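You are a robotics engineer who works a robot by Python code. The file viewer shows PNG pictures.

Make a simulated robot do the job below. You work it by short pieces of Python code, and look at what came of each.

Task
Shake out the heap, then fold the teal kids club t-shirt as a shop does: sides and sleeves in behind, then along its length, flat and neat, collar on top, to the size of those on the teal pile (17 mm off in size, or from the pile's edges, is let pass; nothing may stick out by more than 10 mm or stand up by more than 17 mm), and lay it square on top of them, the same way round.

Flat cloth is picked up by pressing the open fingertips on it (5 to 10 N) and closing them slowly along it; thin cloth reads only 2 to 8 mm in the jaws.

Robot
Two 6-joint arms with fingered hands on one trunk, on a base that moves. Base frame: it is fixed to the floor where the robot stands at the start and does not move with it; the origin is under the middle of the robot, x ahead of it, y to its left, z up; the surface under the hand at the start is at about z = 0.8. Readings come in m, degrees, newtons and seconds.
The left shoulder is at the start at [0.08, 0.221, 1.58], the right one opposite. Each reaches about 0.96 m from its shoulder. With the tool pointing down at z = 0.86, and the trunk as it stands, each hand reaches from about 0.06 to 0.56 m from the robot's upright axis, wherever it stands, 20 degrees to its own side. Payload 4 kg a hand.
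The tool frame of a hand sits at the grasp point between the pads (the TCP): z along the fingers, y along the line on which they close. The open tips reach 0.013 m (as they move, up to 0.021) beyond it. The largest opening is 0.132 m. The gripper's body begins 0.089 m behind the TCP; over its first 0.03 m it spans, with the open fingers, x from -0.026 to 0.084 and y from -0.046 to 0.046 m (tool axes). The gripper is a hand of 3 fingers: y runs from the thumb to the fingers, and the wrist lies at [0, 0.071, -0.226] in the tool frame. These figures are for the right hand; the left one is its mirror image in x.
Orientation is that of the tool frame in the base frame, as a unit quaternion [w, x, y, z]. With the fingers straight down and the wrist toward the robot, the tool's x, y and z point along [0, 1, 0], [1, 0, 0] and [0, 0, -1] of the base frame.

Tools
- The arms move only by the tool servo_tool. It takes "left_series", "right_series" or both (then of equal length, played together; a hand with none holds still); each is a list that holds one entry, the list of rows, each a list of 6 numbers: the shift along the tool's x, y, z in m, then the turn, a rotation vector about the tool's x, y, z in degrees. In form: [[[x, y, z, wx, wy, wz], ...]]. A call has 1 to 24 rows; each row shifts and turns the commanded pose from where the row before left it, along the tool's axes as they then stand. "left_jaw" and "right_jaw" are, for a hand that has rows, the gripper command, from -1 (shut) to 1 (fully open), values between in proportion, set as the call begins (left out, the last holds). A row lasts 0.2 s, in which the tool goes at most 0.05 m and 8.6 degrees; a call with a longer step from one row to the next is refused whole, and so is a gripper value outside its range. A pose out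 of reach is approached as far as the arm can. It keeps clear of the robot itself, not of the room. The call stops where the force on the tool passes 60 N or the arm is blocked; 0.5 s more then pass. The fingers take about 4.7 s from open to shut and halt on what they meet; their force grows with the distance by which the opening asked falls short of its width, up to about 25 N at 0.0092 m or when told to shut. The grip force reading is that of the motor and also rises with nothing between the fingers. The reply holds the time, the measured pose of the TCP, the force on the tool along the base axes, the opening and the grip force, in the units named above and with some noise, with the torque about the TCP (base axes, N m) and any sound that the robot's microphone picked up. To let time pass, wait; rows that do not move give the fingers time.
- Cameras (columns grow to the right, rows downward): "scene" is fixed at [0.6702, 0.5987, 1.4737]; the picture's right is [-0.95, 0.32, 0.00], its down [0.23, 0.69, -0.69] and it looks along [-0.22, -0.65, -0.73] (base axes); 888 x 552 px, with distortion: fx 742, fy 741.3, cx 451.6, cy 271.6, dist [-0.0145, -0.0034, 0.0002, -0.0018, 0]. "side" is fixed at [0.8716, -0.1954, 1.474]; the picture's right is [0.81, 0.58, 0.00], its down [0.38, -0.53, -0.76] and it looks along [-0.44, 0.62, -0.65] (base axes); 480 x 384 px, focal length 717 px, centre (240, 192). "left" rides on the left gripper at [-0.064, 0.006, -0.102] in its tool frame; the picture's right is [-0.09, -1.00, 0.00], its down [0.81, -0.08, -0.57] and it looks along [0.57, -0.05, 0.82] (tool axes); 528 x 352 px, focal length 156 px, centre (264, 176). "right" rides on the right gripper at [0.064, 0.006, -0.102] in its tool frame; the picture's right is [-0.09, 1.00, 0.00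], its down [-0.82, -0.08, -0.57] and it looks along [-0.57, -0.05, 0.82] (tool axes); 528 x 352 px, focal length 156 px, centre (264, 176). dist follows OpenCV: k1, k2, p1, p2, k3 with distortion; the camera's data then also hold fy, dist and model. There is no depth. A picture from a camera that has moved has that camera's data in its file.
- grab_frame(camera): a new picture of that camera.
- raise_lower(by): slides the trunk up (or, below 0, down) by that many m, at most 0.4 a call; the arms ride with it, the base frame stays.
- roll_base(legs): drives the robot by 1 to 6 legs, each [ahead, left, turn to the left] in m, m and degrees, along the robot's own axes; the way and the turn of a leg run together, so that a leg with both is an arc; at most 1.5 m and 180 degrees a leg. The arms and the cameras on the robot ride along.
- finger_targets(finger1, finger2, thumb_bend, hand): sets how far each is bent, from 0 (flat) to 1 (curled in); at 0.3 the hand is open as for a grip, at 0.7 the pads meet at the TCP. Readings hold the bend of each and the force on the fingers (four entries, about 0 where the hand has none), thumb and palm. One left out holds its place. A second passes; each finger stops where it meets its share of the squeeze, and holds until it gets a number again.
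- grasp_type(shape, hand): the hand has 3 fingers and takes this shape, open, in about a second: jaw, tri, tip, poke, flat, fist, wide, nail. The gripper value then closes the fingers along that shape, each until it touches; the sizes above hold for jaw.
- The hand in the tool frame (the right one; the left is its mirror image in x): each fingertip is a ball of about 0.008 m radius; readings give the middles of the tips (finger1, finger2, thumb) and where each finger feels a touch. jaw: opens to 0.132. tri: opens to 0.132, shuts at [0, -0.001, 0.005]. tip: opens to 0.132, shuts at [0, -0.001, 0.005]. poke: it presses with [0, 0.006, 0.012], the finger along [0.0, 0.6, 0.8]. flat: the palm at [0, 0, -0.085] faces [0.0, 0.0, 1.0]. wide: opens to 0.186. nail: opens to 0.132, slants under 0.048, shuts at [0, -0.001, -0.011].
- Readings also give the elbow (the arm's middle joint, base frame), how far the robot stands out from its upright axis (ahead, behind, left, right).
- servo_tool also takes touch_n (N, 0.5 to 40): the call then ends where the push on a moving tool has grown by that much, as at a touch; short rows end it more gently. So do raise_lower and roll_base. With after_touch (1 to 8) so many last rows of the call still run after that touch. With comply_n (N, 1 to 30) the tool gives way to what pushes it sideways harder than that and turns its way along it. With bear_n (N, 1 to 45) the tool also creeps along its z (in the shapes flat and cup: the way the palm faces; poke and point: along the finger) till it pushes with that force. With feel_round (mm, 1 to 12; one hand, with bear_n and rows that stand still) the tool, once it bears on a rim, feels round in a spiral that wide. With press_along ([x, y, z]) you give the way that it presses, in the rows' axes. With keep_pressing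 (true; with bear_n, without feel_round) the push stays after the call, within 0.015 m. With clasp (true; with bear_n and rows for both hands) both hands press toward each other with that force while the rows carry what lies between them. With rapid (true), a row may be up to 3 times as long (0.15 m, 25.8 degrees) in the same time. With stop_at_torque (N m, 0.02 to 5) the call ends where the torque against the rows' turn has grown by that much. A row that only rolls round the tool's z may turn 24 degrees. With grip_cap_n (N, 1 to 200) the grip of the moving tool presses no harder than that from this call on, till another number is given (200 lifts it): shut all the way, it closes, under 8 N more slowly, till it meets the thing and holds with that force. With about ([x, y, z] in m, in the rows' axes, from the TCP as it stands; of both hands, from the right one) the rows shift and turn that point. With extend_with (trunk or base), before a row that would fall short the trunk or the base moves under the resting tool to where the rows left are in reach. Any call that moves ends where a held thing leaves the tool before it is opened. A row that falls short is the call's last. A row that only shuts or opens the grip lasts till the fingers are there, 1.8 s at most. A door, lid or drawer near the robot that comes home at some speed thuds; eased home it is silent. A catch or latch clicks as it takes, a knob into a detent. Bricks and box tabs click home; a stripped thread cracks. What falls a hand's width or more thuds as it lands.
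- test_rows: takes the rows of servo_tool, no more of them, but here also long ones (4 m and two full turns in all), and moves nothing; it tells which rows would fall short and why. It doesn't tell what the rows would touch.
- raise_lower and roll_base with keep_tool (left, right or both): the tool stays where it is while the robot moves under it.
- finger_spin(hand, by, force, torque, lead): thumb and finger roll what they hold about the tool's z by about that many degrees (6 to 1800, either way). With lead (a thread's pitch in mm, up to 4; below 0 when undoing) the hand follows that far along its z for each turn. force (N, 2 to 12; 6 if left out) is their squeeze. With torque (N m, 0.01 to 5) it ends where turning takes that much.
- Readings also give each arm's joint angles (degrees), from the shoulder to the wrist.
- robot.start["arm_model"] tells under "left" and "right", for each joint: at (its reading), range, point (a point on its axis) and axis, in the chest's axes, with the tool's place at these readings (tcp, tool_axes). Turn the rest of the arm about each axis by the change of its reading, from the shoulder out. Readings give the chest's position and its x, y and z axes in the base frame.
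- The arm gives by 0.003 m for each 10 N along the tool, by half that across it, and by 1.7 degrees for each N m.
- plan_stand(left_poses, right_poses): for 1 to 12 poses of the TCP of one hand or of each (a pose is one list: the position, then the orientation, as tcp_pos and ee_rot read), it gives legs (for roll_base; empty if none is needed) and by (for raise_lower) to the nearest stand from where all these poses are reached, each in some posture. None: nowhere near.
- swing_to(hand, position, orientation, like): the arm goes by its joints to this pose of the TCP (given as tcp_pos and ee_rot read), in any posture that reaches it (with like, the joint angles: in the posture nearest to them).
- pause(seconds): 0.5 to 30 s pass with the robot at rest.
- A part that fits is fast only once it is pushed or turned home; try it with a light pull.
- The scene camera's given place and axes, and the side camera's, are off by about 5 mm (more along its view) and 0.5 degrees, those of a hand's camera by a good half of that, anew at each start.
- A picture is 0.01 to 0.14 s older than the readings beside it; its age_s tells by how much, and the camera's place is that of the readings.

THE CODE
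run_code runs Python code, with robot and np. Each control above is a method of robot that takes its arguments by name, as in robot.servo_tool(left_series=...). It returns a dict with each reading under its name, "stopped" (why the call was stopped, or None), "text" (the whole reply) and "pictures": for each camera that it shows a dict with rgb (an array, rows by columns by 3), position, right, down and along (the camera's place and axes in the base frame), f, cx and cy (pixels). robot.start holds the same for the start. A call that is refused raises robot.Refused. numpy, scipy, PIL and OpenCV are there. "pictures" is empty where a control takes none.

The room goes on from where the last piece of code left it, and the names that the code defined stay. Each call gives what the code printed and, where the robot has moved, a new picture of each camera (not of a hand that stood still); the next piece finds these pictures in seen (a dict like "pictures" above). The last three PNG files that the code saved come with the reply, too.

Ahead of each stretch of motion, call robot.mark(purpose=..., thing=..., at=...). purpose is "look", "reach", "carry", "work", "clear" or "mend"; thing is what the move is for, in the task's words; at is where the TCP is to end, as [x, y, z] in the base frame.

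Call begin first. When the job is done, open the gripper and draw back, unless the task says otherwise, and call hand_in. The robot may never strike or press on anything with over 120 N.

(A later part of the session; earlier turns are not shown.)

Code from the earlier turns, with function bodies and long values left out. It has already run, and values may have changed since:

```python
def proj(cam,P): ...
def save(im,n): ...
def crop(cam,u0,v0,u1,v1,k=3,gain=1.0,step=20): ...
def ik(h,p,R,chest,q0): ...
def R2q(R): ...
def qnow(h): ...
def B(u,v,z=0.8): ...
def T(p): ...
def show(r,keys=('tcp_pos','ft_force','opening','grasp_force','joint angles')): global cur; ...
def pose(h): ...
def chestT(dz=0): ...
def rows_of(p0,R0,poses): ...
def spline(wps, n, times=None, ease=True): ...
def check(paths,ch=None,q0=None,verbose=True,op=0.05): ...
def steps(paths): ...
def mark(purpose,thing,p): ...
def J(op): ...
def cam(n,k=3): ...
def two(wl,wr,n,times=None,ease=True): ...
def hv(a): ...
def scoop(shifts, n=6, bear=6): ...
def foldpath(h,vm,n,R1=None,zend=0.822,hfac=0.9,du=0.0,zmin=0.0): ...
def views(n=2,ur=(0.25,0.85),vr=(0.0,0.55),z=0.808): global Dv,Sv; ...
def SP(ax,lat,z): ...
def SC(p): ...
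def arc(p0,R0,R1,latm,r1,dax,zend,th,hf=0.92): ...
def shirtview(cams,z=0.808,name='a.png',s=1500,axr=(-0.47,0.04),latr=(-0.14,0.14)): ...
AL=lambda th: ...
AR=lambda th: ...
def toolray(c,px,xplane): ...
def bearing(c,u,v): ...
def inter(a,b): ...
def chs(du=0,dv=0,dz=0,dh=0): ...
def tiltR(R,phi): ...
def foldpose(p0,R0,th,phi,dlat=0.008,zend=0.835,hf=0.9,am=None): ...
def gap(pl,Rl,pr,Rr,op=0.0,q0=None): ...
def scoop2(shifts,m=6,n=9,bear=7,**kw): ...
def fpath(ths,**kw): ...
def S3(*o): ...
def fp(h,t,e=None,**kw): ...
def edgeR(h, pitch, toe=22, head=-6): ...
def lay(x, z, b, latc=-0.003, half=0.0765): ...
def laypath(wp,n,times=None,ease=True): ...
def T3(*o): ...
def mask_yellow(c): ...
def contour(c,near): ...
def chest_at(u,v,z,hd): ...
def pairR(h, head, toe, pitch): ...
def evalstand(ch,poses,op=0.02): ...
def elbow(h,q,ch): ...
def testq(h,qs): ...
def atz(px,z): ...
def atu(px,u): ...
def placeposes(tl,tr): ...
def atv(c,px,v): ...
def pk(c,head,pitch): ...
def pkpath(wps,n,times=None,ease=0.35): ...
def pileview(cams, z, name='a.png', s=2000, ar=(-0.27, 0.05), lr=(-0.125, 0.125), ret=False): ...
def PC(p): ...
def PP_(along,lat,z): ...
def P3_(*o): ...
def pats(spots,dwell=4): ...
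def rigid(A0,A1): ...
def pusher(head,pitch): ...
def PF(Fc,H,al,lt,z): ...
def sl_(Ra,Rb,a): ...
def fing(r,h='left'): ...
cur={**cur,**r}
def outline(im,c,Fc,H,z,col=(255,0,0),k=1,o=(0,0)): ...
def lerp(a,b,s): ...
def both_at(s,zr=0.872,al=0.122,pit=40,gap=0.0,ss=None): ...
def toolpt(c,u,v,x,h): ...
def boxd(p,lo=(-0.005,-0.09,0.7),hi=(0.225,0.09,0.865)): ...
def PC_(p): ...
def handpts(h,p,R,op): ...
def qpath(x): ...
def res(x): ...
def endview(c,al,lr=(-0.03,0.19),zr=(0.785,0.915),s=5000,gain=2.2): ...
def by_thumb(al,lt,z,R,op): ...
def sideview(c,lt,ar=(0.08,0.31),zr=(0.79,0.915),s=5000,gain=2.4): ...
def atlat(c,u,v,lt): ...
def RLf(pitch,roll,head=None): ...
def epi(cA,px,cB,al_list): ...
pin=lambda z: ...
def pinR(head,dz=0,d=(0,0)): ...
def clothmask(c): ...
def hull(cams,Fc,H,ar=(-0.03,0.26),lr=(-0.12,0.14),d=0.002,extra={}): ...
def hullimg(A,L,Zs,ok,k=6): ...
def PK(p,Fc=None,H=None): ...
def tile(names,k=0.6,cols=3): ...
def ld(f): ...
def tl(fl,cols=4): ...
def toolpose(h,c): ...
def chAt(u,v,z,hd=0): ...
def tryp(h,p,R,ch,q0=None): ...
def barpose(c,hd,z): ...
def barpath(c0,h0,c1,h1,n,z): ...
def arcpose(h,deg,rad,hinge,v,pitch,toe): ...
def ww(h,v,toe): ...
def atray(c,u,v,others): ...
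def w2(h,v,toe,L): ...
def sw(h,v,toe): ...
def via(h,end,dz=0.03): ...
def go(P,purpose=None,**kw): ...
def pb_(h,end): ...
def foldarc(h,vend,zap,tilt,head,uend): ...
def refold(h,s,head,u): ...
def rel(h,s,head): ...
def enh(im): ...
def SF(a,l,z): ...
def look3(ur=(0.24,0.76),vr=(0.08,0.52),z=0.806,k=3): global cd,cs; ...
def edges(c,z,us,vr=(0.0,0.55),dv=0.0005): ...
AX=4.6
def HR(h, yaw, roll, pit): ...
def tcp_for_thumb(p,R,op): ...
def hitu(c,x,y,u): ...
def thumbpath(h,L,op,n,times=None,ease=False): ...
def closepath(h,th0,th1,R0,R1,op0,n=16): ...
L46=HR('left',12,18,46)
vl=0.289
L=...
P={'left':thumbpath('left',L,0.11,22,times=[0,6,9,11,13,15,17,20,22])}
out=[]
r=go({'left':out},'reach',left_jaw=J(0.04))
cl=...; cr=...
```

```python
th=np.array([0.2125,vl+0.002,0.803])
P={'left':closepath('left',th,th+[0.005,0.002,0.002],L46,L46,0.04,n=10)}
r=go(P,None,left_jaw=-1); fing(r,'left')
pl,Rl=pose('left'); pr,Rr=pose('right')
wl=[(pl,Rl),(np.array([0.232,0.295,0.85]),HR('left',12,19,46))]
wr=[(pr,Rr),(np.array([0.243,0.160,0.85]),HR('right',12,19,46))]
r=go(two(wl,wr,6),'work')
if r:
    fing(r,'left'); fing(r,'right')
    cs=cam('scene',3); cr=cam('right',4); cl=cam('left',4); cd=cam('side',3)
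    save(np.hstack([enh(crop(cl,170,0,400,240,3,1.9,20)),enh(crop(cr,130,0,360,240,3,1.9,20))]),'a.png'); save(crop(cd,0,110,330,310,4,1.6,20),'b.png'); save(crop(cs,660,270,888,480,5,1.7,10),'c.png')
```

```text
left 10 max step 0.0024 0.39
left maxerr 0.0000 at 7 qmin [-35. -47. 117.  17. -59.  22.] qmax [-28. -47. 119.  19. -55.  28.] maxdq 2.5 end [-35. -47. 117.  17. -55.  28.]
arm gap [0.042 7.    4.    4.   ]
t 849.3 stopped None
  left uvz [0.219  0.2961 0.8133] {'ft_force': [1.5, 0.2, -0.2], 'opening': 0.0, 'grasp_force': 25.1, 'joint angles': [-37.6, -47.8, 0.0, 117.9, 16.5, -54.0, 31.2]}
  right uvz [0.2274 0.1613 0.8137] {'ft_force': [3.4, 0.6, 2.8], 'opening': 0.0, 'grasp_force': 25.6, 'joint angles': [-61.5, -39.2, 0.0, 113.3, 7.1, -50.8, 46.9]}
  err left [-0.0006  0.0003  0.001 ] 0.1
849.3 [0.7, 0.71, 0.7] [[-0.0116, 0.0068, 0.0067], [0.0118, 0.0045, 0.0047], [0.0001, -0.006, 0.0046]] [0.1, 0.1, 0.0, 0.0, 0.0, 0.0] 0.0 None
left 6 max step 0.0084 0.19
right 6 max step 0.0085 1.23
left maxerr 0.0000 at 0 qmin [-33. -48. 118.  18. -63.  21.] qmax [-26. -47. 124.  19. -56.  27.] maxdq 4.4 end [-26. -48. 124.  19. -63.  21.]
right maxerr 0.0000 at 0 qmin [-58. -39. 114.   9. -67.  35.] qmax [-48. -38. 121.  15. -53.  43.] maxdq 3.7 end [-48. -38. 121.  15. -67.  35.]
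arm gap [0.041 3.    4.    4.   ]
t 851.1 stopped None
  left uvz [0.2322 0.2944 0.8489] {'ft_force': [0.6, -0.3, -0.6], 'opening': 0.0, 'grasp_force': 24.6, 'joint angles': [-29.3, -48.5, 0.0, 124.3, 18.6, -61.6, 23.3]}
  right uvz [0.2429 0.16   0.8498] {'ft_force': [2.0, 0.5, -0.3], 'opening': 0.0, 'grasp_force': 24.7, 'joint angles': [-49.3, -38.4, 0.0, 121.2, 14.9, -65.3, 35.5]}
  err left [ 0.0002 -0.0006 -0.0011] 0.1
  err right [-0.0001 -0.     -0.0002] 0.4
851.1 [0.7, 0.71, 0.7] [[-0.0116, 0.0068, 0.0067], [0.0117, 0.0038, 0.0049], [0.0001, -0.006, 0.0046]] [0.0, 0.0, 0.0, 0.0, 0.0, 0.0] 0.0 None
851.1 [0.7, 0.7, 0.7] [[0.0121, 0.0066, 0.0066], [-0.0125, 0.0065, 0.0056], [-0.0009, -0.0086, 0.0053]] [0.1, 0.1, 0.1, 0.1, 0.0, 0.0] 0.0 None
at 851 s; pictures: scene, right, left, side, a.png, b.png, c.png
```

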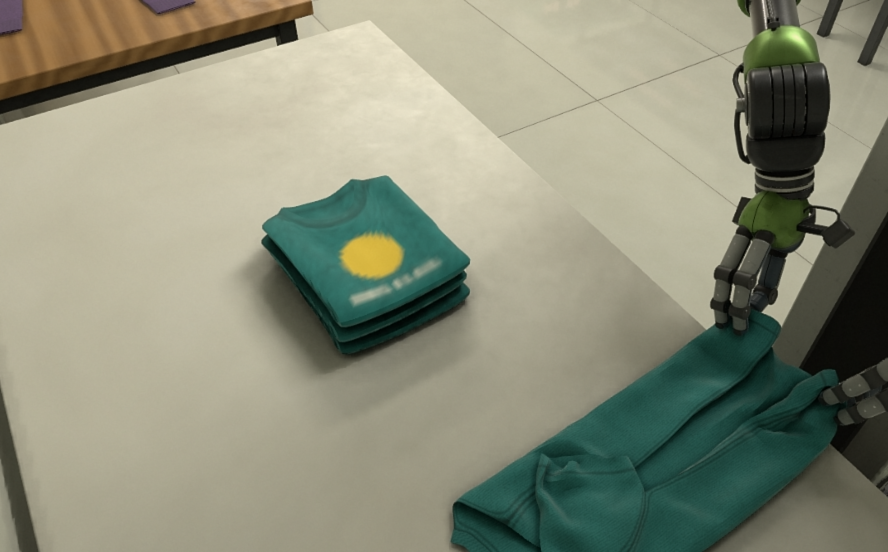

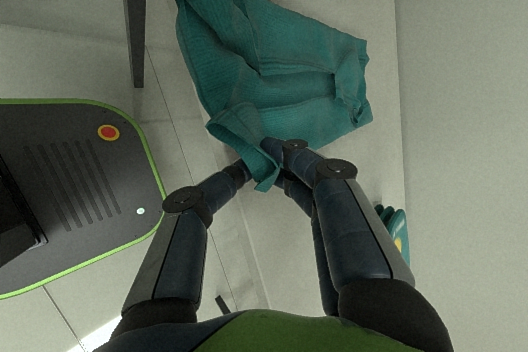

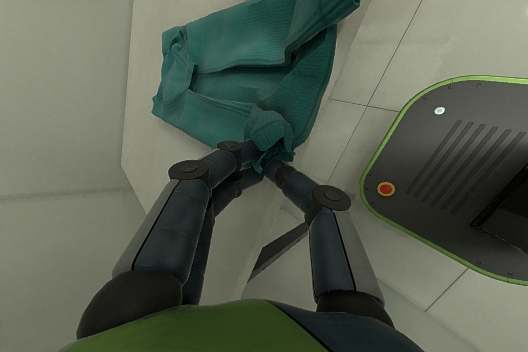

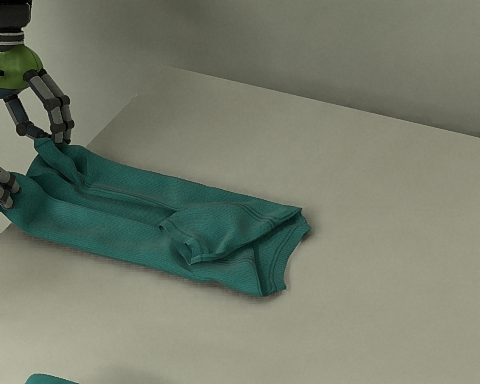

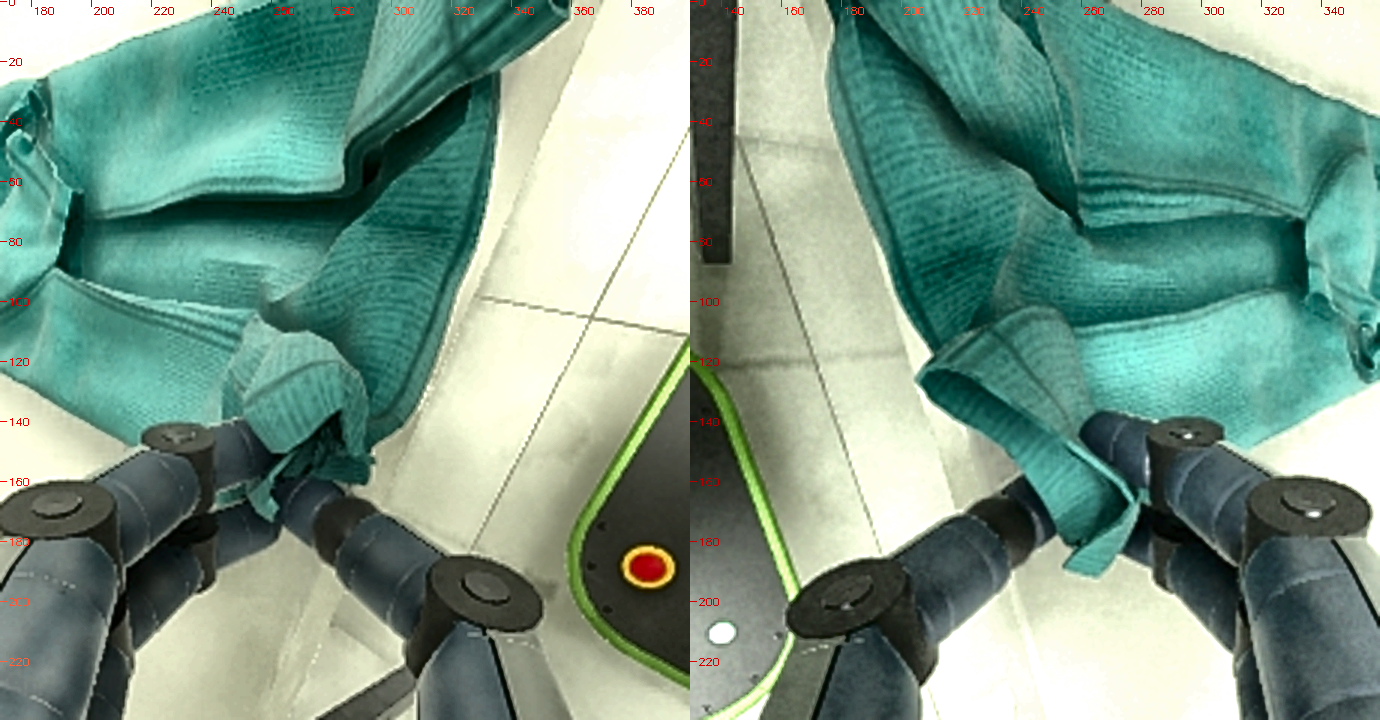

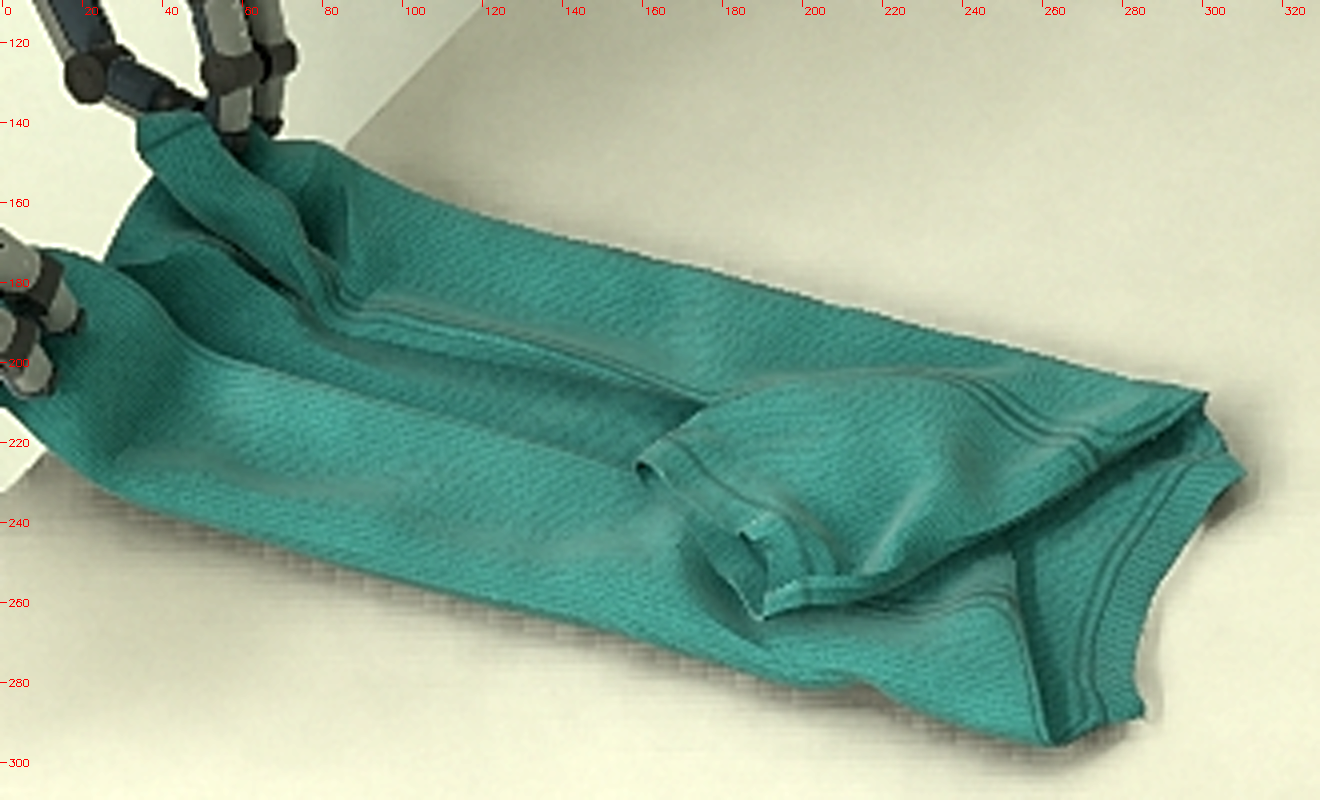

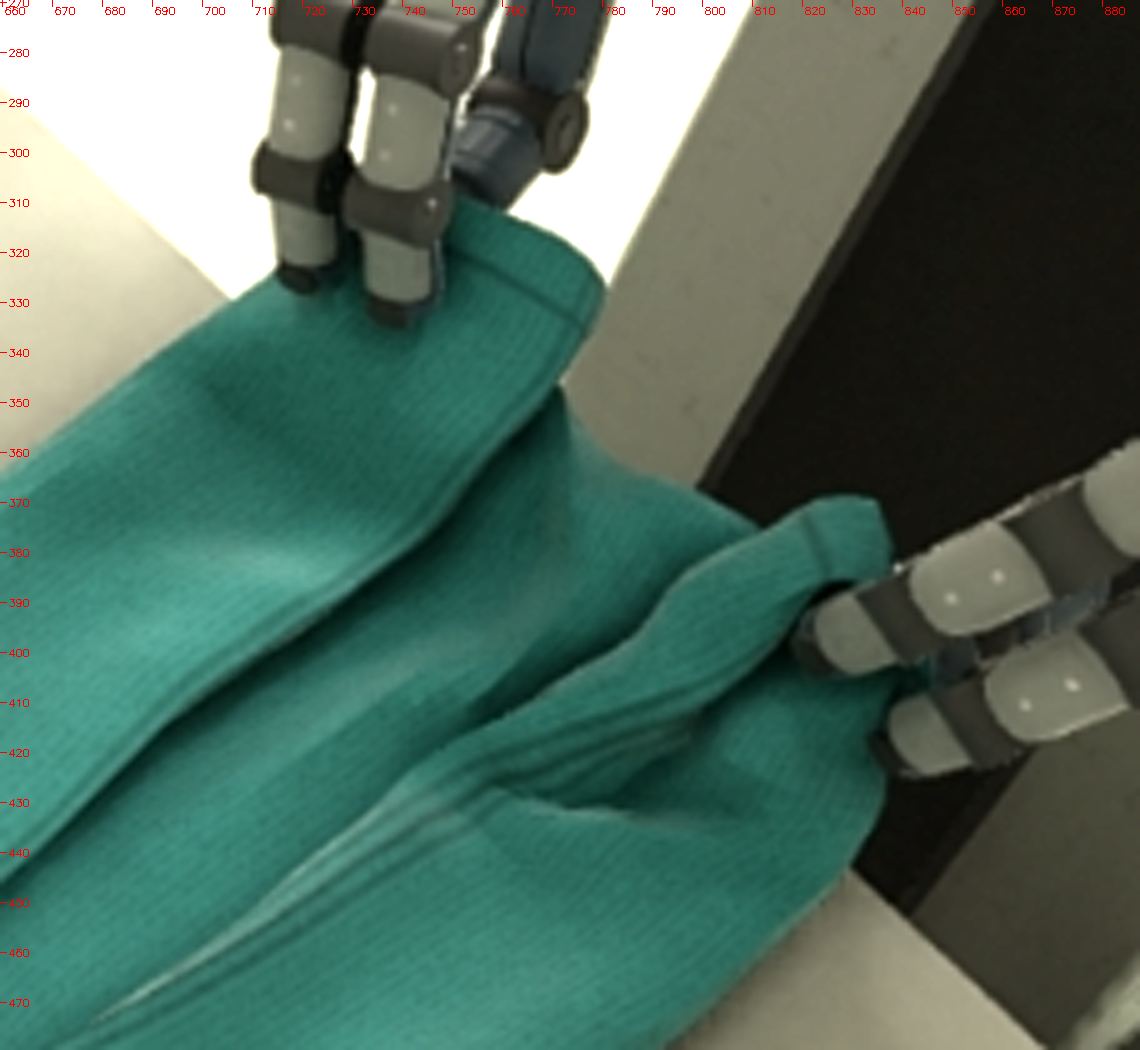

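```python
def mid(u): return 0.2275+(u-0.24)*0.079
def hp(u,z,pit,sp=0.142,du=0.0,roll=19,yaw=12,dv=0):
    c=np.array([u,mid(u)+dv,z]); lat=hv(AX+90)
    return {'left':(c+lat*sp/2+[du,0,0],HR('left',yaw,roll,pit)),'right':(c-lat*sp/2-[du,0,0],HR('right',yaw,roll,pit))}
def hpath(L,n,times=None,ease=True):
    return {h:spline([pose(h)]+[w[h] for w in L],n,times,ease) for h in ('left','right')}
P=hpath([hp(0.285,0.905,44,0.139),hp(0.35,0.962,40)],12)
r=go(P,'work')
if r:
    r=robot.roll_base(legs=[[0.088,0.008,0]]); show(r); print(r['robot x, y, heading'],chestT()[0])
    cs=cam('scene',3); cr=cam('right',4); cl=cam('left',4); cd=cam('side',3)
    save(np.hstack([enh(crop(cl,170,0,400,240,3,1.9,20)),enh(crop(cr,130,0,360,240,3,1.9,20))]),'a.png'); save(crop(cd,60,80,360,320,4,1.6,20),'b.png'); save(crop(cs,420,300,800,552,3,1.7,20),'c.png')
```

```text
left 12 max step 0.0177 0.82
right 12 max step 0.0177 0.82
left maxerr 0.0000 at 5 qmin [ -24.  -48.  125.   20. -106.   12.] qmax [ -5. -28. 136.  23. -65.  19.] maxdq 5.1 end [  -5.  -28.  136.   23. -106.   14.]
right maxerr 0.0000 at 4 qmin [ -46.  -37.  122.   16. -105.   25.] qmax [-26. -18. 130.  22. -68.  33.] maxdq 4.6 end [ -26.  -18.  130.   22. -105.   25.]
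arm gap [0.041 0.    4.    4.   ]
t 854.2 stopped None
  left uvz [0.3446 0.3073 0.9621] {'ft_force': [0.5, -0.4, -0.5], 'opening': 0.0, 'grasp_force': 25.2, 'joint angles': [-4.9, -28.6, 0.0, 137.0, 23.1, -105.5, 13.8]}
  right uvz [0.3567 0.1655 0.9612] {'ft_force': [1.6, 0.8, 0.0], 'opening': 0.0, 'grasp_force': 24.5, 'joint angles': [-26.6, -18.7, 0.0, 130.7, 22.0, -105.3, 25.4]}
  err left [0.0003 0.0004 0.0001] 0.2
  err right [ 0.001   0.     -0.0008] 0.4
t 855.9 stopped None
  left uvz [0.4364 0.316  0.9611] {'ft_force': [0.4, 0.0, 0.0], 'opening': 0.0, 'grasp_force': 24.6, 'joint angles': [-5.0, -28.6, 0.0, 137.0, 23.1, -105.5, 13.8]}
  right uvz [0.4492 0.1743 0.9605] {'ft_force': [2.2, 0.7, 0.2], 'opening': 0.0, 'grasp_force': 24.8, 'joint angles': [-26.4, -18.6, 0.0, 130.6, 22.3, -105.3, 25.3]}
[0.0268, 0.2021, 11.3] [0.07728281 0.19466455 1.4412    ]
at 856 s; pictures: scene, right, left, side, a.png, b.png, c.png
```

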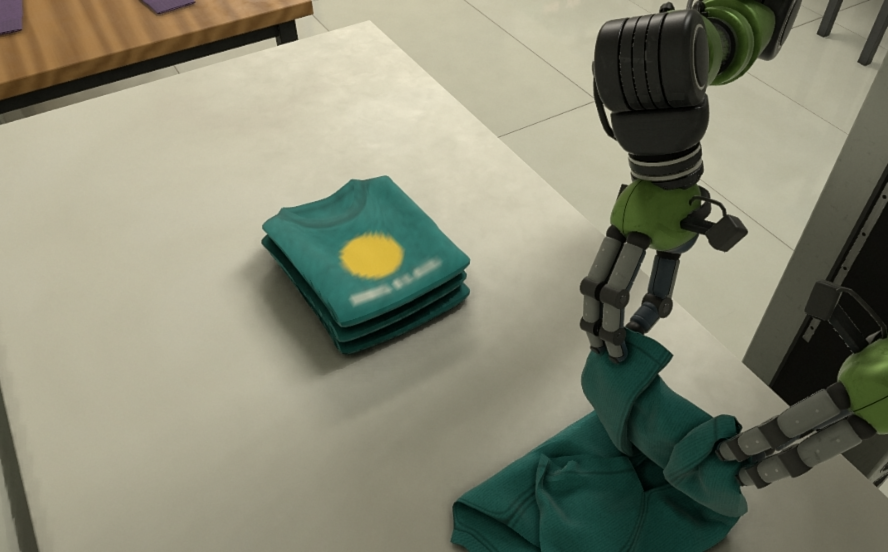

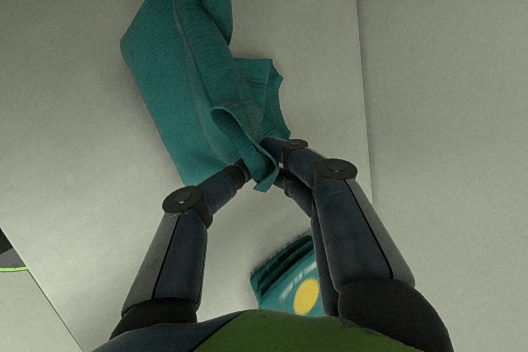

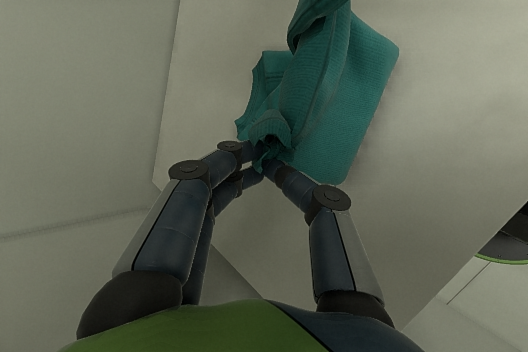

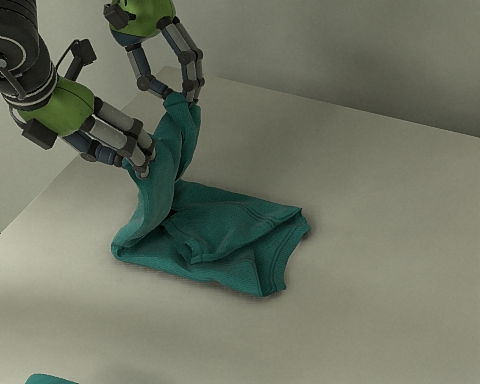

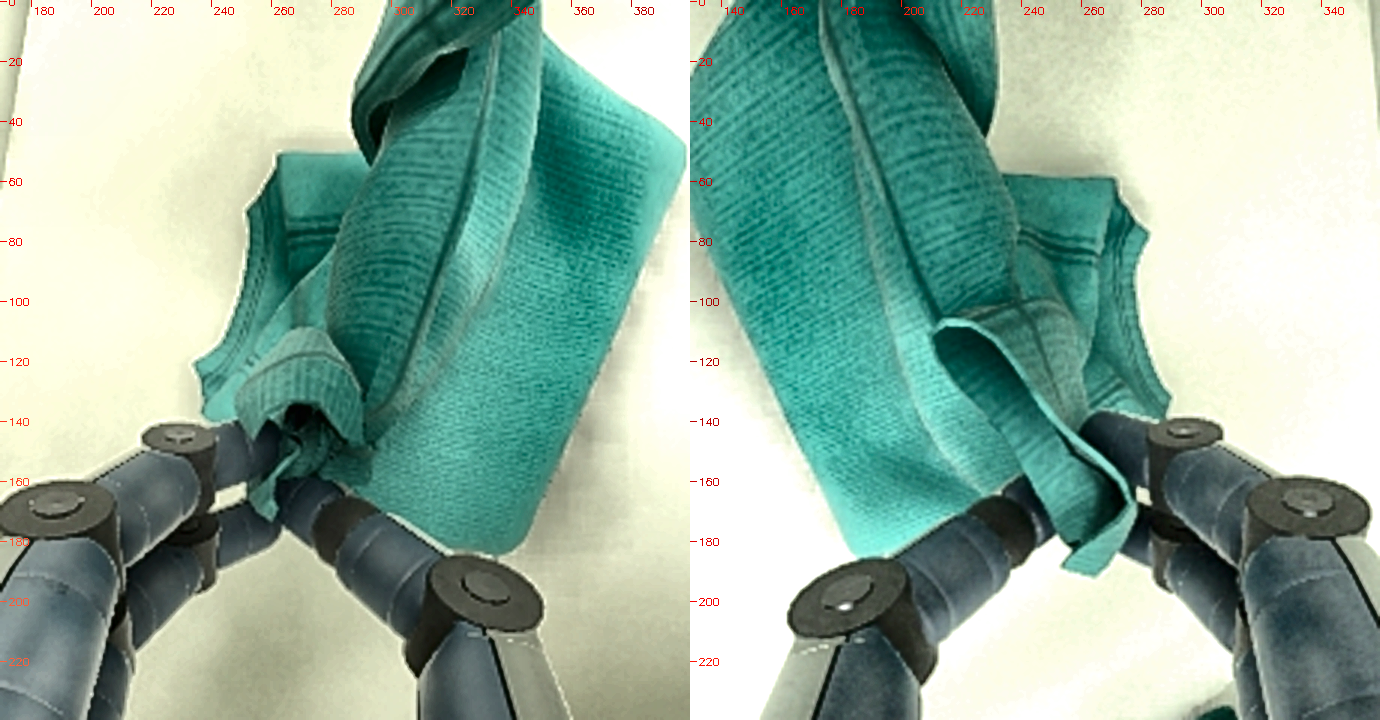

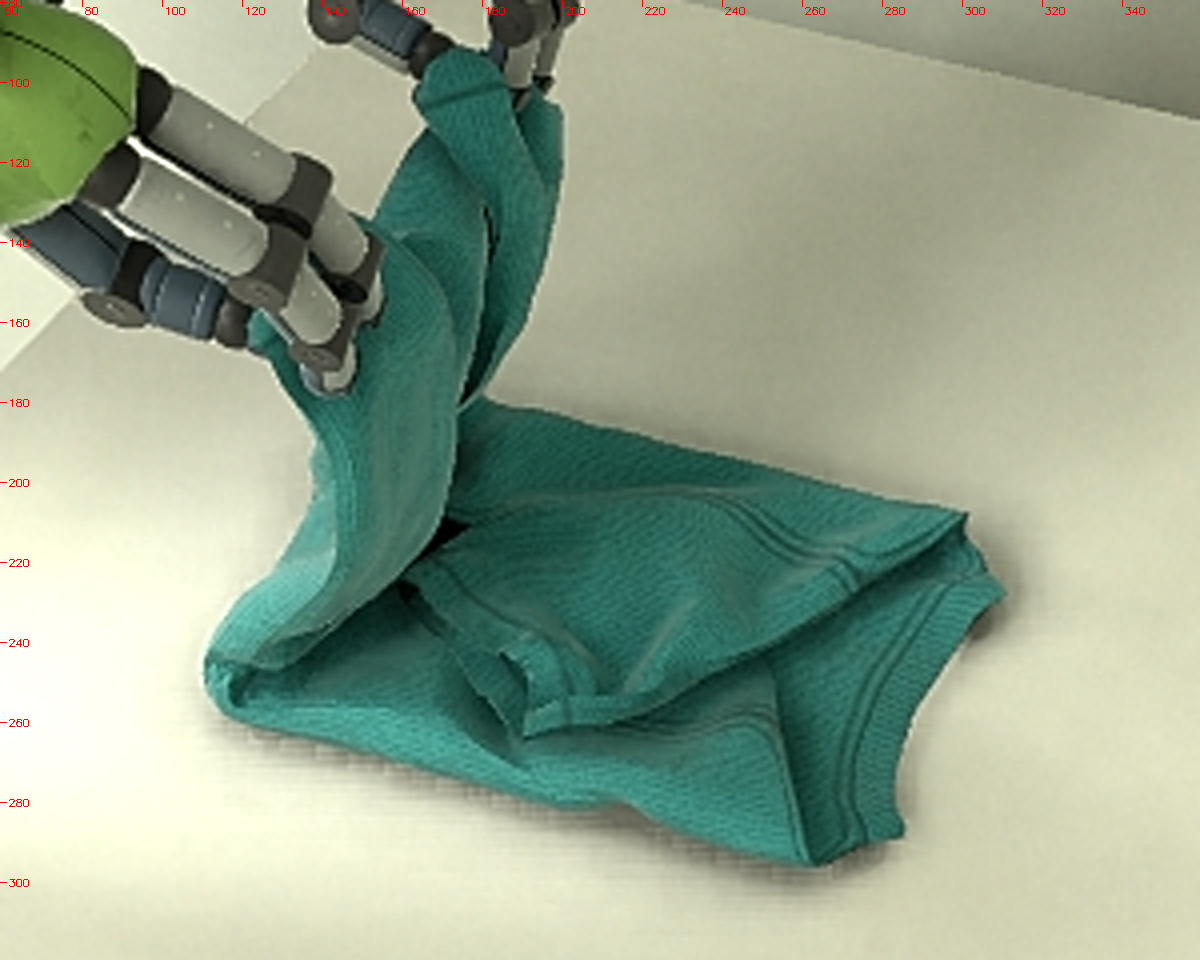

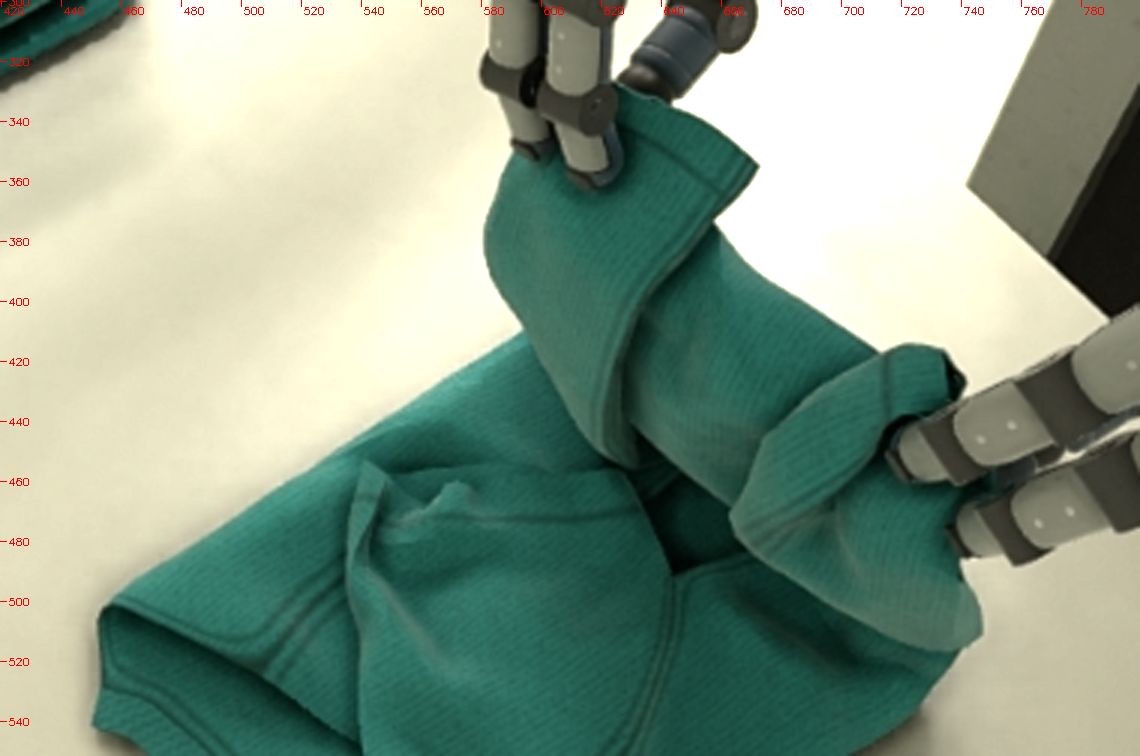

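```python
look3()
show(cur) if False else None
for h in ('left','right'):
    p,R=pose(h); print(h,np.round(T(p),4),np.round(R,2).tolist())
```

```text
left [0.4934 0.2166 0.9611] [[-0.03, 0.77, 0.63], [0.93, 0.26, -0.27], [-0.38, 0.58, -0.72]]
right [0.4759 0.0755 0.9605] [[-0.12, 0.81, 0.57], [0.92, -0.13, 0.37], [0.37, 0.57, -0.73]]
at 856 s; pictures: a.png, b.png, c.png
```

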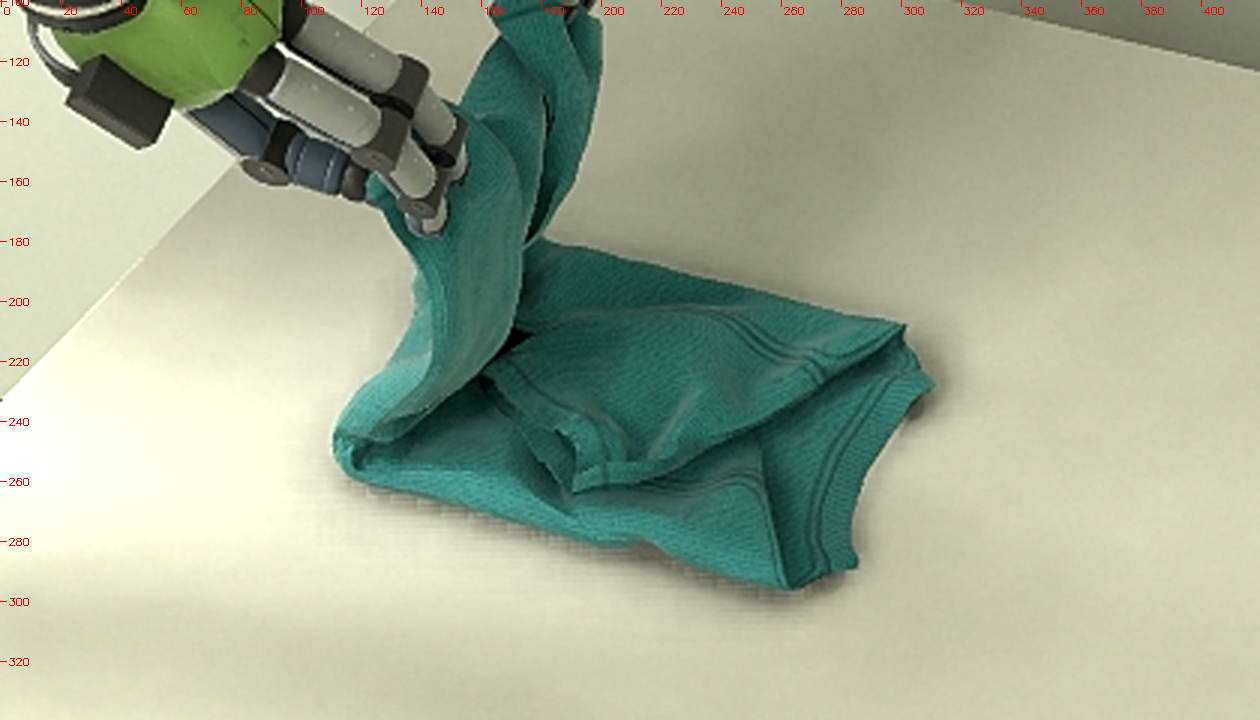

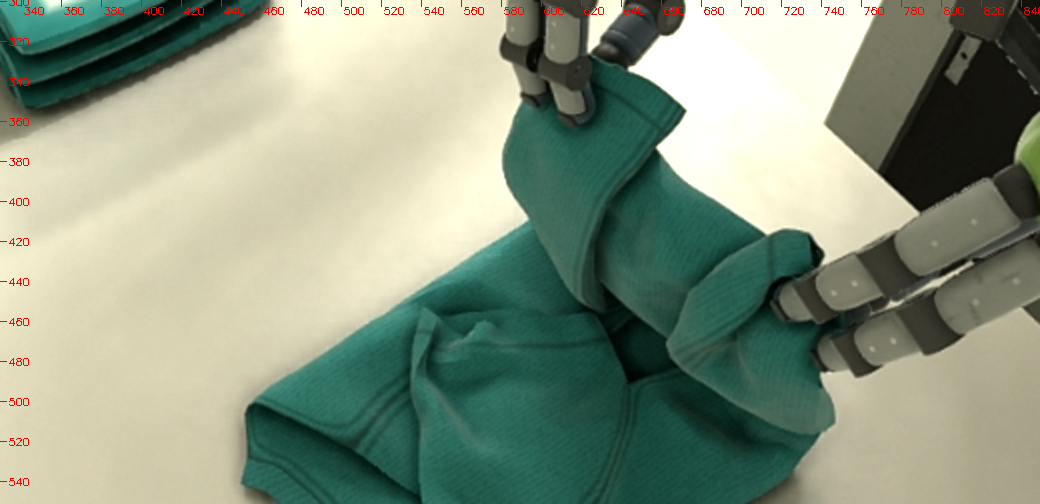

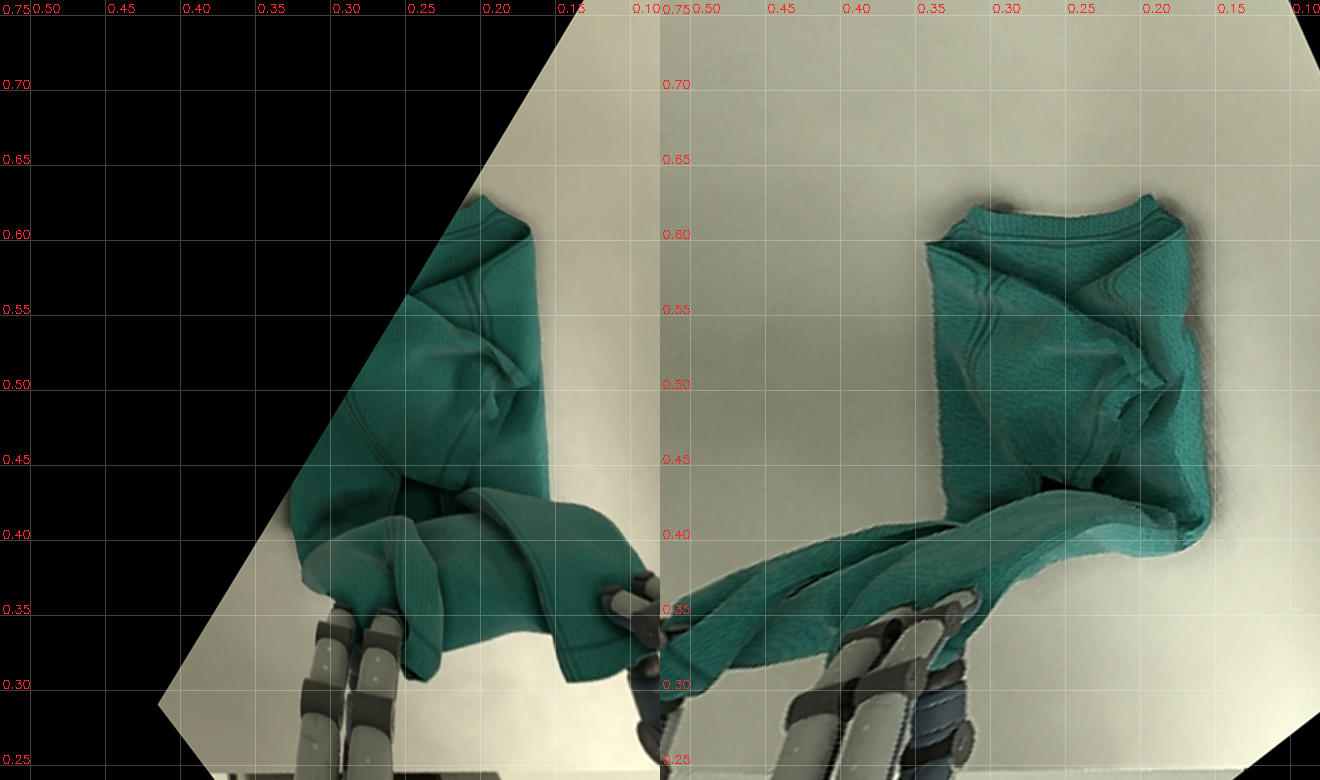

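```python
print({h:np.round(pose(h)[0],4) for h in ('left','right')}, mid(0.44), mid(0.58))
for pf in (-10,-20,-30):
    L=[hp(0.475,0.952,26,sp=0.141),hp(0.53,0.908,8+pf*0.2,sp=0.14),hp(0.562,0.868,pf*0.7,sp=0.139),hp(0.575,0.842,pf,sp=0.138)]
    P=hpath(L,14)
    print('pf',pf); steps(P); check(P)
    print(robot.test_rows(**{h+'_series':[rows_of(*pose(h),P[h])] for h in P})['text'])
```

```text
{'left': array([0.4364, 0.316 , 0.9611]), 'right': array([0.4492, 0.1743, 0.9605])} 0.24330000000000002 0.25436000000000003
pf -10
left 14 max step 0.0192 4.98
right 14 max step 0.019 4.93
left maxerr 0.0750 at 11 qmin [  -4.  -25.   62.   24. -115.   15.] qmax [  -0.   18.  135.   37. -110.   29.] maxdq 14.1 end [  -0.   18.   62.   35. -115.   24.]
right maxerr 0.0547 at 10 qmin [ -25.  -16.   15.   24. -115.   15.] qmax [ -14.   47.  129.   39. -109.   33.] maxdq 49.4 end [ -14.   44.   21.   32. -115.   16.]
arm gap [ 0.021 11.     4.     4.   ]
left hand would fall short: row 3, 4, 5, 6, 7, 8, 9, 10, 11, 12, 13 (row 3: joint 5 at its end (1 is at the shoulder); short by 0.003 m and 1.0 degrees; the last pose is in reach with the trunk moved by 0.1 m; with extend_with the robot looks for a place from which the rows are in reach)
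right hand would fall short: row 4, 5, 6, 7, 8, 9, 10, 11, 12, 14 (row 4: joint 5 at its end (1 is at the shoulder); short by 0.008 m and 3.0 degrees; the last pose is in reach with the trunk moved by 0.05 m; with extend_with the robot looks for a place from which the rows are in reach)
left fingertips at the last pose, as now bent (base frame): [[0.497, 0.425, 0.839], [0.483, 0.445, 0.834], [0.481, 0.43, 0.84]]
right fingertips at the last pose, as now bent (base frame): [[0.531, 0.317, 0.839], [0.531, 0.294, 0.833], [0.517, 0.304, 0.841]]
pf -20
left 14 max step 0.0199 5.75
right 14 max step 0.0197 5.69
left maxerr 0.0901 at 11 qmin [  -4.  -25.    2.   24. -115.    9.] qmax [   1.   51.  135.   40. -110.   33.] maxdq 75.0 end [   1.   51.    2.   28. -115.   10.]
right maxerr 0.0659 at 10 qmin [ -25.  -15.    2.   24. -115.   13.] qmax [ -14.   54.  128.   42. -109.   35.] maxdq 63.6 end [ -14.   49.   11.   34. -115.   17.]
arm gap [ 0.017 10.     4.     4.   ]
left hand would fall short: row 3, 4, 5, 6, 7, 8, 9, 10, 11, 12, 13, 14 (row 3: joint 5 at its end (1 is at the shoulder); short by 0.007 m and 3.0 degrees; the last pose is in reach with the trunk moved by 0.05 m; with extend_with the robot looks for a place from which the rows are in reach)
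right hand would fall short: row 4, 5, 6, 7, 8, 9, 10, 11, 12, 13, 14 (row 4: joint 5 at its end (1 is at the shoulder); short by 0.009 m and 4.0 degrees; no clear posture reaches the last pose from here; it does with the base 0.3 m ahead and 0.0 to the left and the trunk moved by 0.15; it does with the tool turned by [19.0, -19.0, -13.0] degrees about the base axes; with extend_with the robot looks for a place from which the rows are in reach)
left fingertips at the last pose, as now bent (base frame): [[0.496, 0.425, 0.838], [0.482, 0.444, 0.835], [0.48, 0.43, 0.841]]
right fingertips at the last pose, as now bent (base frame): [[0.53, 0.317, 0.837], [0.53, 0.293, 0.833], [0.517, 0.304, 0.842]]
pf -30
left 14 max step 0.0204 6.7
right 14 max step 0.0201 6.65
left maxerr 0.1022 at 10 qmin [  -4.  -24.    2.   24. -115.   13.] qmax [   1.   51.  135.   43. -111.   36.] maxdq 71.9 end [   1.   50.    2.   30. -115.   15.]
right maxerr 0.0701 at 8 qmin [ -25.  -15.    2.   24. -115.   14.] qmax [ -14.   55.  128.   42. -110.   37.] maxdq 76.8 end [ -14.   51.    5.   36. -115.   20.]
arm gap [0.016 8.    4.    4.   ]
left hand would fall short: row 3, 4, 5, 6, 7, 8, 9, 10, 11, 12, 13, 14 (row 3: joint 5 at its end (1 is at the shoulder); short by 0.01 m and 4.0 degrees; no clear posture reaches the last pose from here; it does with the base 0.424 m ahead and 0.424 to the left; with extend_with the robot looks for a place from which the rows are in reach)
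right hand would fall short: row 3, 4, 5, 6, 7, 8, 9, 10, 11, 12, 13, 14 (row 3: joint 5 at its end (1 is at the shoulder); short by 0.005 m and 3.0 degrees; no clear posture reaches the last pose from here; it does with the base 0.45 m ahead and 0.0 to the left; with extend_with the robot looks for a place from which the rows are in reach)
left fingertips at the last pose, as now bent (base frame): [[0.495, 0.425, 0.837], [0.48, 0.444, 0.835], [0.48, 0.43, 0.843]]
right fingertips at the last pose, as now bent (base frame): [[0.529, 0.316, 0.836], [0.528, 0.293, 0.832], [0.517, 0.304, 0.844]]
at 856 s; pictures: scene, side
```

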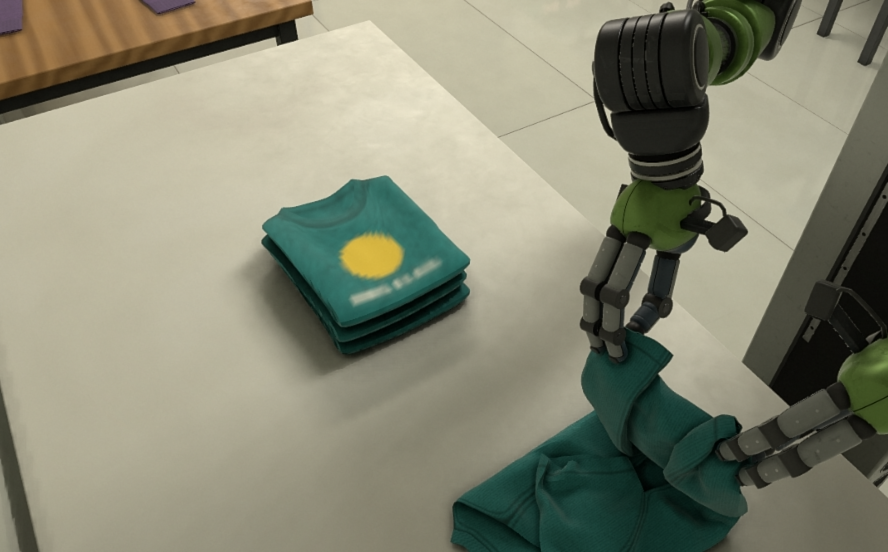

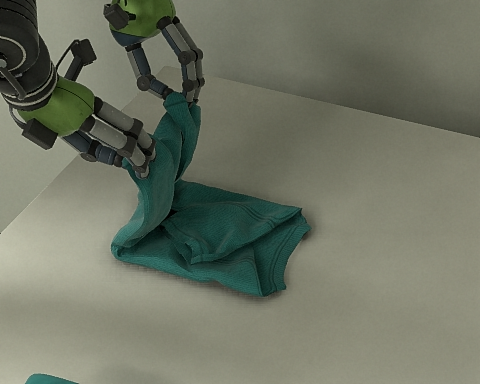

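```python
print(chestT())
for cz in (1.48,1.52,1.56,1.60):
  for pf in (0,-10,-20):
    L=[hp(0.48,0.952,34,sp=0.141),hp(0.533,0.908,20+pf*0.3,sp=0.14),hp(0.562,0.868,8+pf*0.7,sp=0.139),hp(0.575,0.842,pf,sp=0.138)]
    P=hpath(L,14)
    ch=chAt(0.077,0.195,cz,-0.9)
    q0={}
    for h in ('left','right'):
        q0[h],e=ik(h,*pose(h),ch,qnow(h))
    print('cz',cz,'pf',pf); check(P,ch,q0)
```

```text
(array([0.07728281, 0.19466455, 1.4412    ]), array([[ 0.99992118,  0.00880704,  0.00294809],
       [-0.00880704,  0.99992118,  0.00038571],
       [-0.0029    , -0.0004    ,  1.        ]]))
cz 1.48 pf 0
left maxerr 0.0222 at 12 qmin [  -4.  -26.   67.   23. -115.   12.] qmax [   1.   15.  129.   30. -102.   17.] maxdq 5.9 end [   1.   15.   67.   30. -115.   16.]
right maxerr 0.0014 at 9 qmin [ -25.  -17.   52.   23. -115.   18.] qmax [ -15.   26.  122.   31. -102.   22.] maxdq 6.9 end [ -15.   26.   52.   31. -113.   18.]
arm gap [ 0.04 13.    4.    4.  ]
cz 1.48 pf -10
left maxerr 0.0403 at 11 qmin [  -3.  -25.   23.   23. -115.    9.] qmax [   1.   38.  128.   32. -103.   20.] maxdq 40.2 end [   1.   38.   23.   28. -115.   10.]
right maxerr 0.0150 at 9 qmin [ -25.  -16.   27.   23. -115.   16.] qmax [ -15.   39.  121.   33. -102.   23.] maxdq 11.5 end [ -15.   39.   27.   32. -112.   16.]
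arm gap [ 0.034 10.     4.     4.   ]
cz 1.48 pf -20
left maxerr 0.0526 at 9 qmin [  -3.  -25.    2.   23. -115.    5.] qmax [   2.   49.  128.   33. -104.   22.] maxdq 70.5 end [   2.   48.    2.   27. -110.    8.]
right maxerr 0.0260 at 8 qmin [ -24.  -15.   12.   23. -115.   15.] qmax [ -14.   46.  121.   35. -103.   25.] maxdq 22.6 end [ -14.   46.   12.   33. -110.   16.]
arm gap [0.03 8.   4.   4.  ]
cz 1.52 pf 0
left maxerr 0.0000 at 8 qmin [  -4.  -26.   56.   23. -115.    9.] qmax [  1.  19. 122.  28. -96.  13.] maxdq 6.7 end [   1.   19.   56.   27. -113.   12.]
right maxerr 0.0000 at 6 qmin [ -25.  -17.   37.   22. -109.   13.] qmax [-15.  31. 116.  30. -95.  20.] maxdq 8.2 end [ -15.   31.   37.   30. -104.   13.]
arm gap [ 0.043 13.     4.     4.   ]
cz 1.52 pf -10
left maxerr 0.0134 at 9 qmin [  -3.  -26.   36.   23. -115.    9.] qmax [  1.  29. 122.  29. -97.  15.] maxdq 9.7 end [   1.   29.   36.   28. -114.   11.]
right maxerr 0.0131 at 13 qmin [ -25.  -17.   12.   23. -112.   10.] qmax [-15.  43. 115.  31. -96.  20.] maxdq 19.3 end [ -15.   43.   12.   30. -100.   10.]
arm gap [ 0.042 10.     4.     4.   ]
cz 1.52 pf -20
left maxerr 0.0259 at 9 qmin [  -3.  -25.   12.   23. -115.    9.] qmax [  2.  41. 121.  30. -97.  17.] maxdq 22.2 end [   2.   41.   12.   28. -110.   10.]
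right maxerr 0.0374 at 13 qmin [ -24.  -16.   12.   23. -115.   11.] qmax [-15.  44. 115.  32. -96.  21.] maxdq 28.2 end [ -15.   43.   12.   32. -104.   14.]
arm gap [0.04 8.   4.   4.  ]
cz 1.56 pf 0
left maxerr 0.0000 at 7 qmin [  -4.  -26.   41.   23. -108.    6.] qmax [  1.  23. 115.  26. -90.  10.] maxdq 7.3 end [   1.   23.   41.   26. -104.    7.]
right maxerr 0.0076 at 13 qmin [ -25.  -17.   12.   22. -103.    5.] qmax [-16.  40. 109.  29. -89.  17.] maxdq 16.2 end [-16.  40.  12.  29. -89.   5.]
arm gap [ 0.044 12.     4.     4.   ]
cz 1.56 pf -10
left maxerr 0.0081 at 13 qmin [  -3.  -25.   12.   23. -111.    4.] qmax [  1.  38. 115.  27. -91.  11.] maxdq 16.9 end [  1.  38.  12.  26. -99.   4.]
right maxerr 0.0312 at 13 qmin [ -25.  -16.   12.   22. -106.    7.] qmax [-15.  41. 109.  30. -90.  17.] maxdq 21.2 end [-15.  40.  12.  30. -94.   9.]
arm gap [ 0.044 10.     4.     4.   ]
cz 1.56 pf -20
left maxerr 0.0324 at 13 qmin [  -3.  -25.   12.   23. -114.    6.] qmax [  1.  39. 114.  28. -91.  12.] maxdq 19.3 end [   1.   38.   12.   27. -103.    8.]
right maxerr 0.0552 at 13 qmin [ -24.  -16.   12.   23. -108.    8.] qmax [-15.  41. 108.  32. -90.  17.] maxdq 29.4 end [-15.  41.  12.  32. -98.  13.]
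arm gap [0.044 9.    4.    4.   ]
cz 1.6 pf 0
left maxerr 0.0047 at 13 qmin [  -4.  -25.   12.   23. -101.   -1.] qmax [  1.  35. 108.  25. -84.   6.] maxdq 14.7 end [  1.  35.  12.  25. -88.  -1.]
right maxerr 0.0278 at 13 qmin [-25. -16.  12.  22. -96.   3.] qmax [-16.  37. 102.  29. -83.  15.] maxdq 17.6 end [-16.  37.  12.  29. -83.   4.]
arm gap [ 0.044 10.     4.     4.   ]
cz 1.6 pf -10
left maxerr 0.0280 at 13 qmin [  -3.  -24.   12.   23. -104.    2.] qmax [  1.  36. 107.  26. -85.   8.] maxdq 16.4 end [  1.  36.  12.  26. -93.   3.]
right maxerr 0.0507 at 13 qmin [-25. -16.  12.  23. -98.   4.] qmax [-16.  38. 101.  30. -84.  14.] maxdq 27.6 end [-16.  38.  12.  30. -88.   8.]
arm gap [0.044 9.    4.    4.   ]
cz 1.6 pf -20
left maxerr 0.0518 at 13 qmin [  -3.  -24.   12.   23. -107.    4.] qmax [  1.  36. 107.  27. -85.   9.] maxdq 26.4 end [  1.  36.  12.  27. -97.   7.]
right maxerr 0.0741 at 13 qmin [ -24.  -15.   12.   23. -101.    5.] qmax [-15.  39. 101.  31. -84.  14.] maxdq 31.3 end [-15.  38.  12.  31. -92.  11.]
arm gap [0.045 8.    4.    4.   ]
at 856 s; pictures: none, as the robot has not moved
```

```python
mark('work','teal kids club t-shirt',hp(0.562,0.868,5)['right'][0])
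r=robot.raise_lower(by=0.08,keep_tool='both'); show(r)
print(chestT()[0])
L=[hp(0.48,0.952,34,sp=0.141),hp(0.531,0.910,19,sp=0.14),hp(0.560,0.868,6,sp=0.139)]
P=hpath(L,12)
r=go(P,'work')
look3()
```

```text
t 857.8 stopped None
  left uvz [0.4344 0.3156 0.9611] {'ft_force': [0.4, -0.1, 0.6], 'opening': 0.0, 'grasp_force': 25.3, 'joint angles': [-5.0, -29.7, 0.0, 124.1, 22.2, -92.5, 8.3]}
  right uvz [0.4463 0.174  0.9611] {'ft_force': [2.0, 1.0, 0.1], 'opening': 0.0, 'grasp_force': 25.4, 'joint angles': [-26.4, -20.6, 0.0, 118.5, 21.5, -92.3, 20.0]}
[0.07372714 0.1943079  1.5211    ]
left 12 max step 0.0174 3.9
right 12 max step 0.0174 3.89
left maxerr 0.0017 at 11 qmin [  -4.  -26.   72.   23. -115.    9.] qmax [  0.  11. 122.  28. -96.  13.] maxdq 6.0 end [   0.   11.   72.   28. -115.   13.]
right maxerr 0.0000 at 8 qmin [ -25.  -17.   60.   22. -110.   17.] qmax [-16.  19. 116.  30. -95.  19.] maxdq 6.5 end [ -16.   19.   60.   30. -110.   17.]
arm gap [ 0.044 11.     4.     4.   ]
left hand would fall short: row 12 (row 12: joint 5 at its end (1 is at the shoulder); short by 0.005 m and 2.0 degrees; the last pose is in reach with the trunk moved by 0.05 m; with extend_with the robot looks for a place from which the rows are in reach)
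left fingertips at the last pose, as now bent (base frame): [[0.485, 0.423, 0.867], [0.473, 0.442, 0.86], [0.469, 0.428, 0.864]]
right fingertips at the last pose, as now bent (base frame): [[0.52, 0.313, 0.866], [0.522, 0.291, 0.859], [0.506, 0.3, 0.863]]
at 858 s; pictures: scene, side, a.png, b.png, c.png
```

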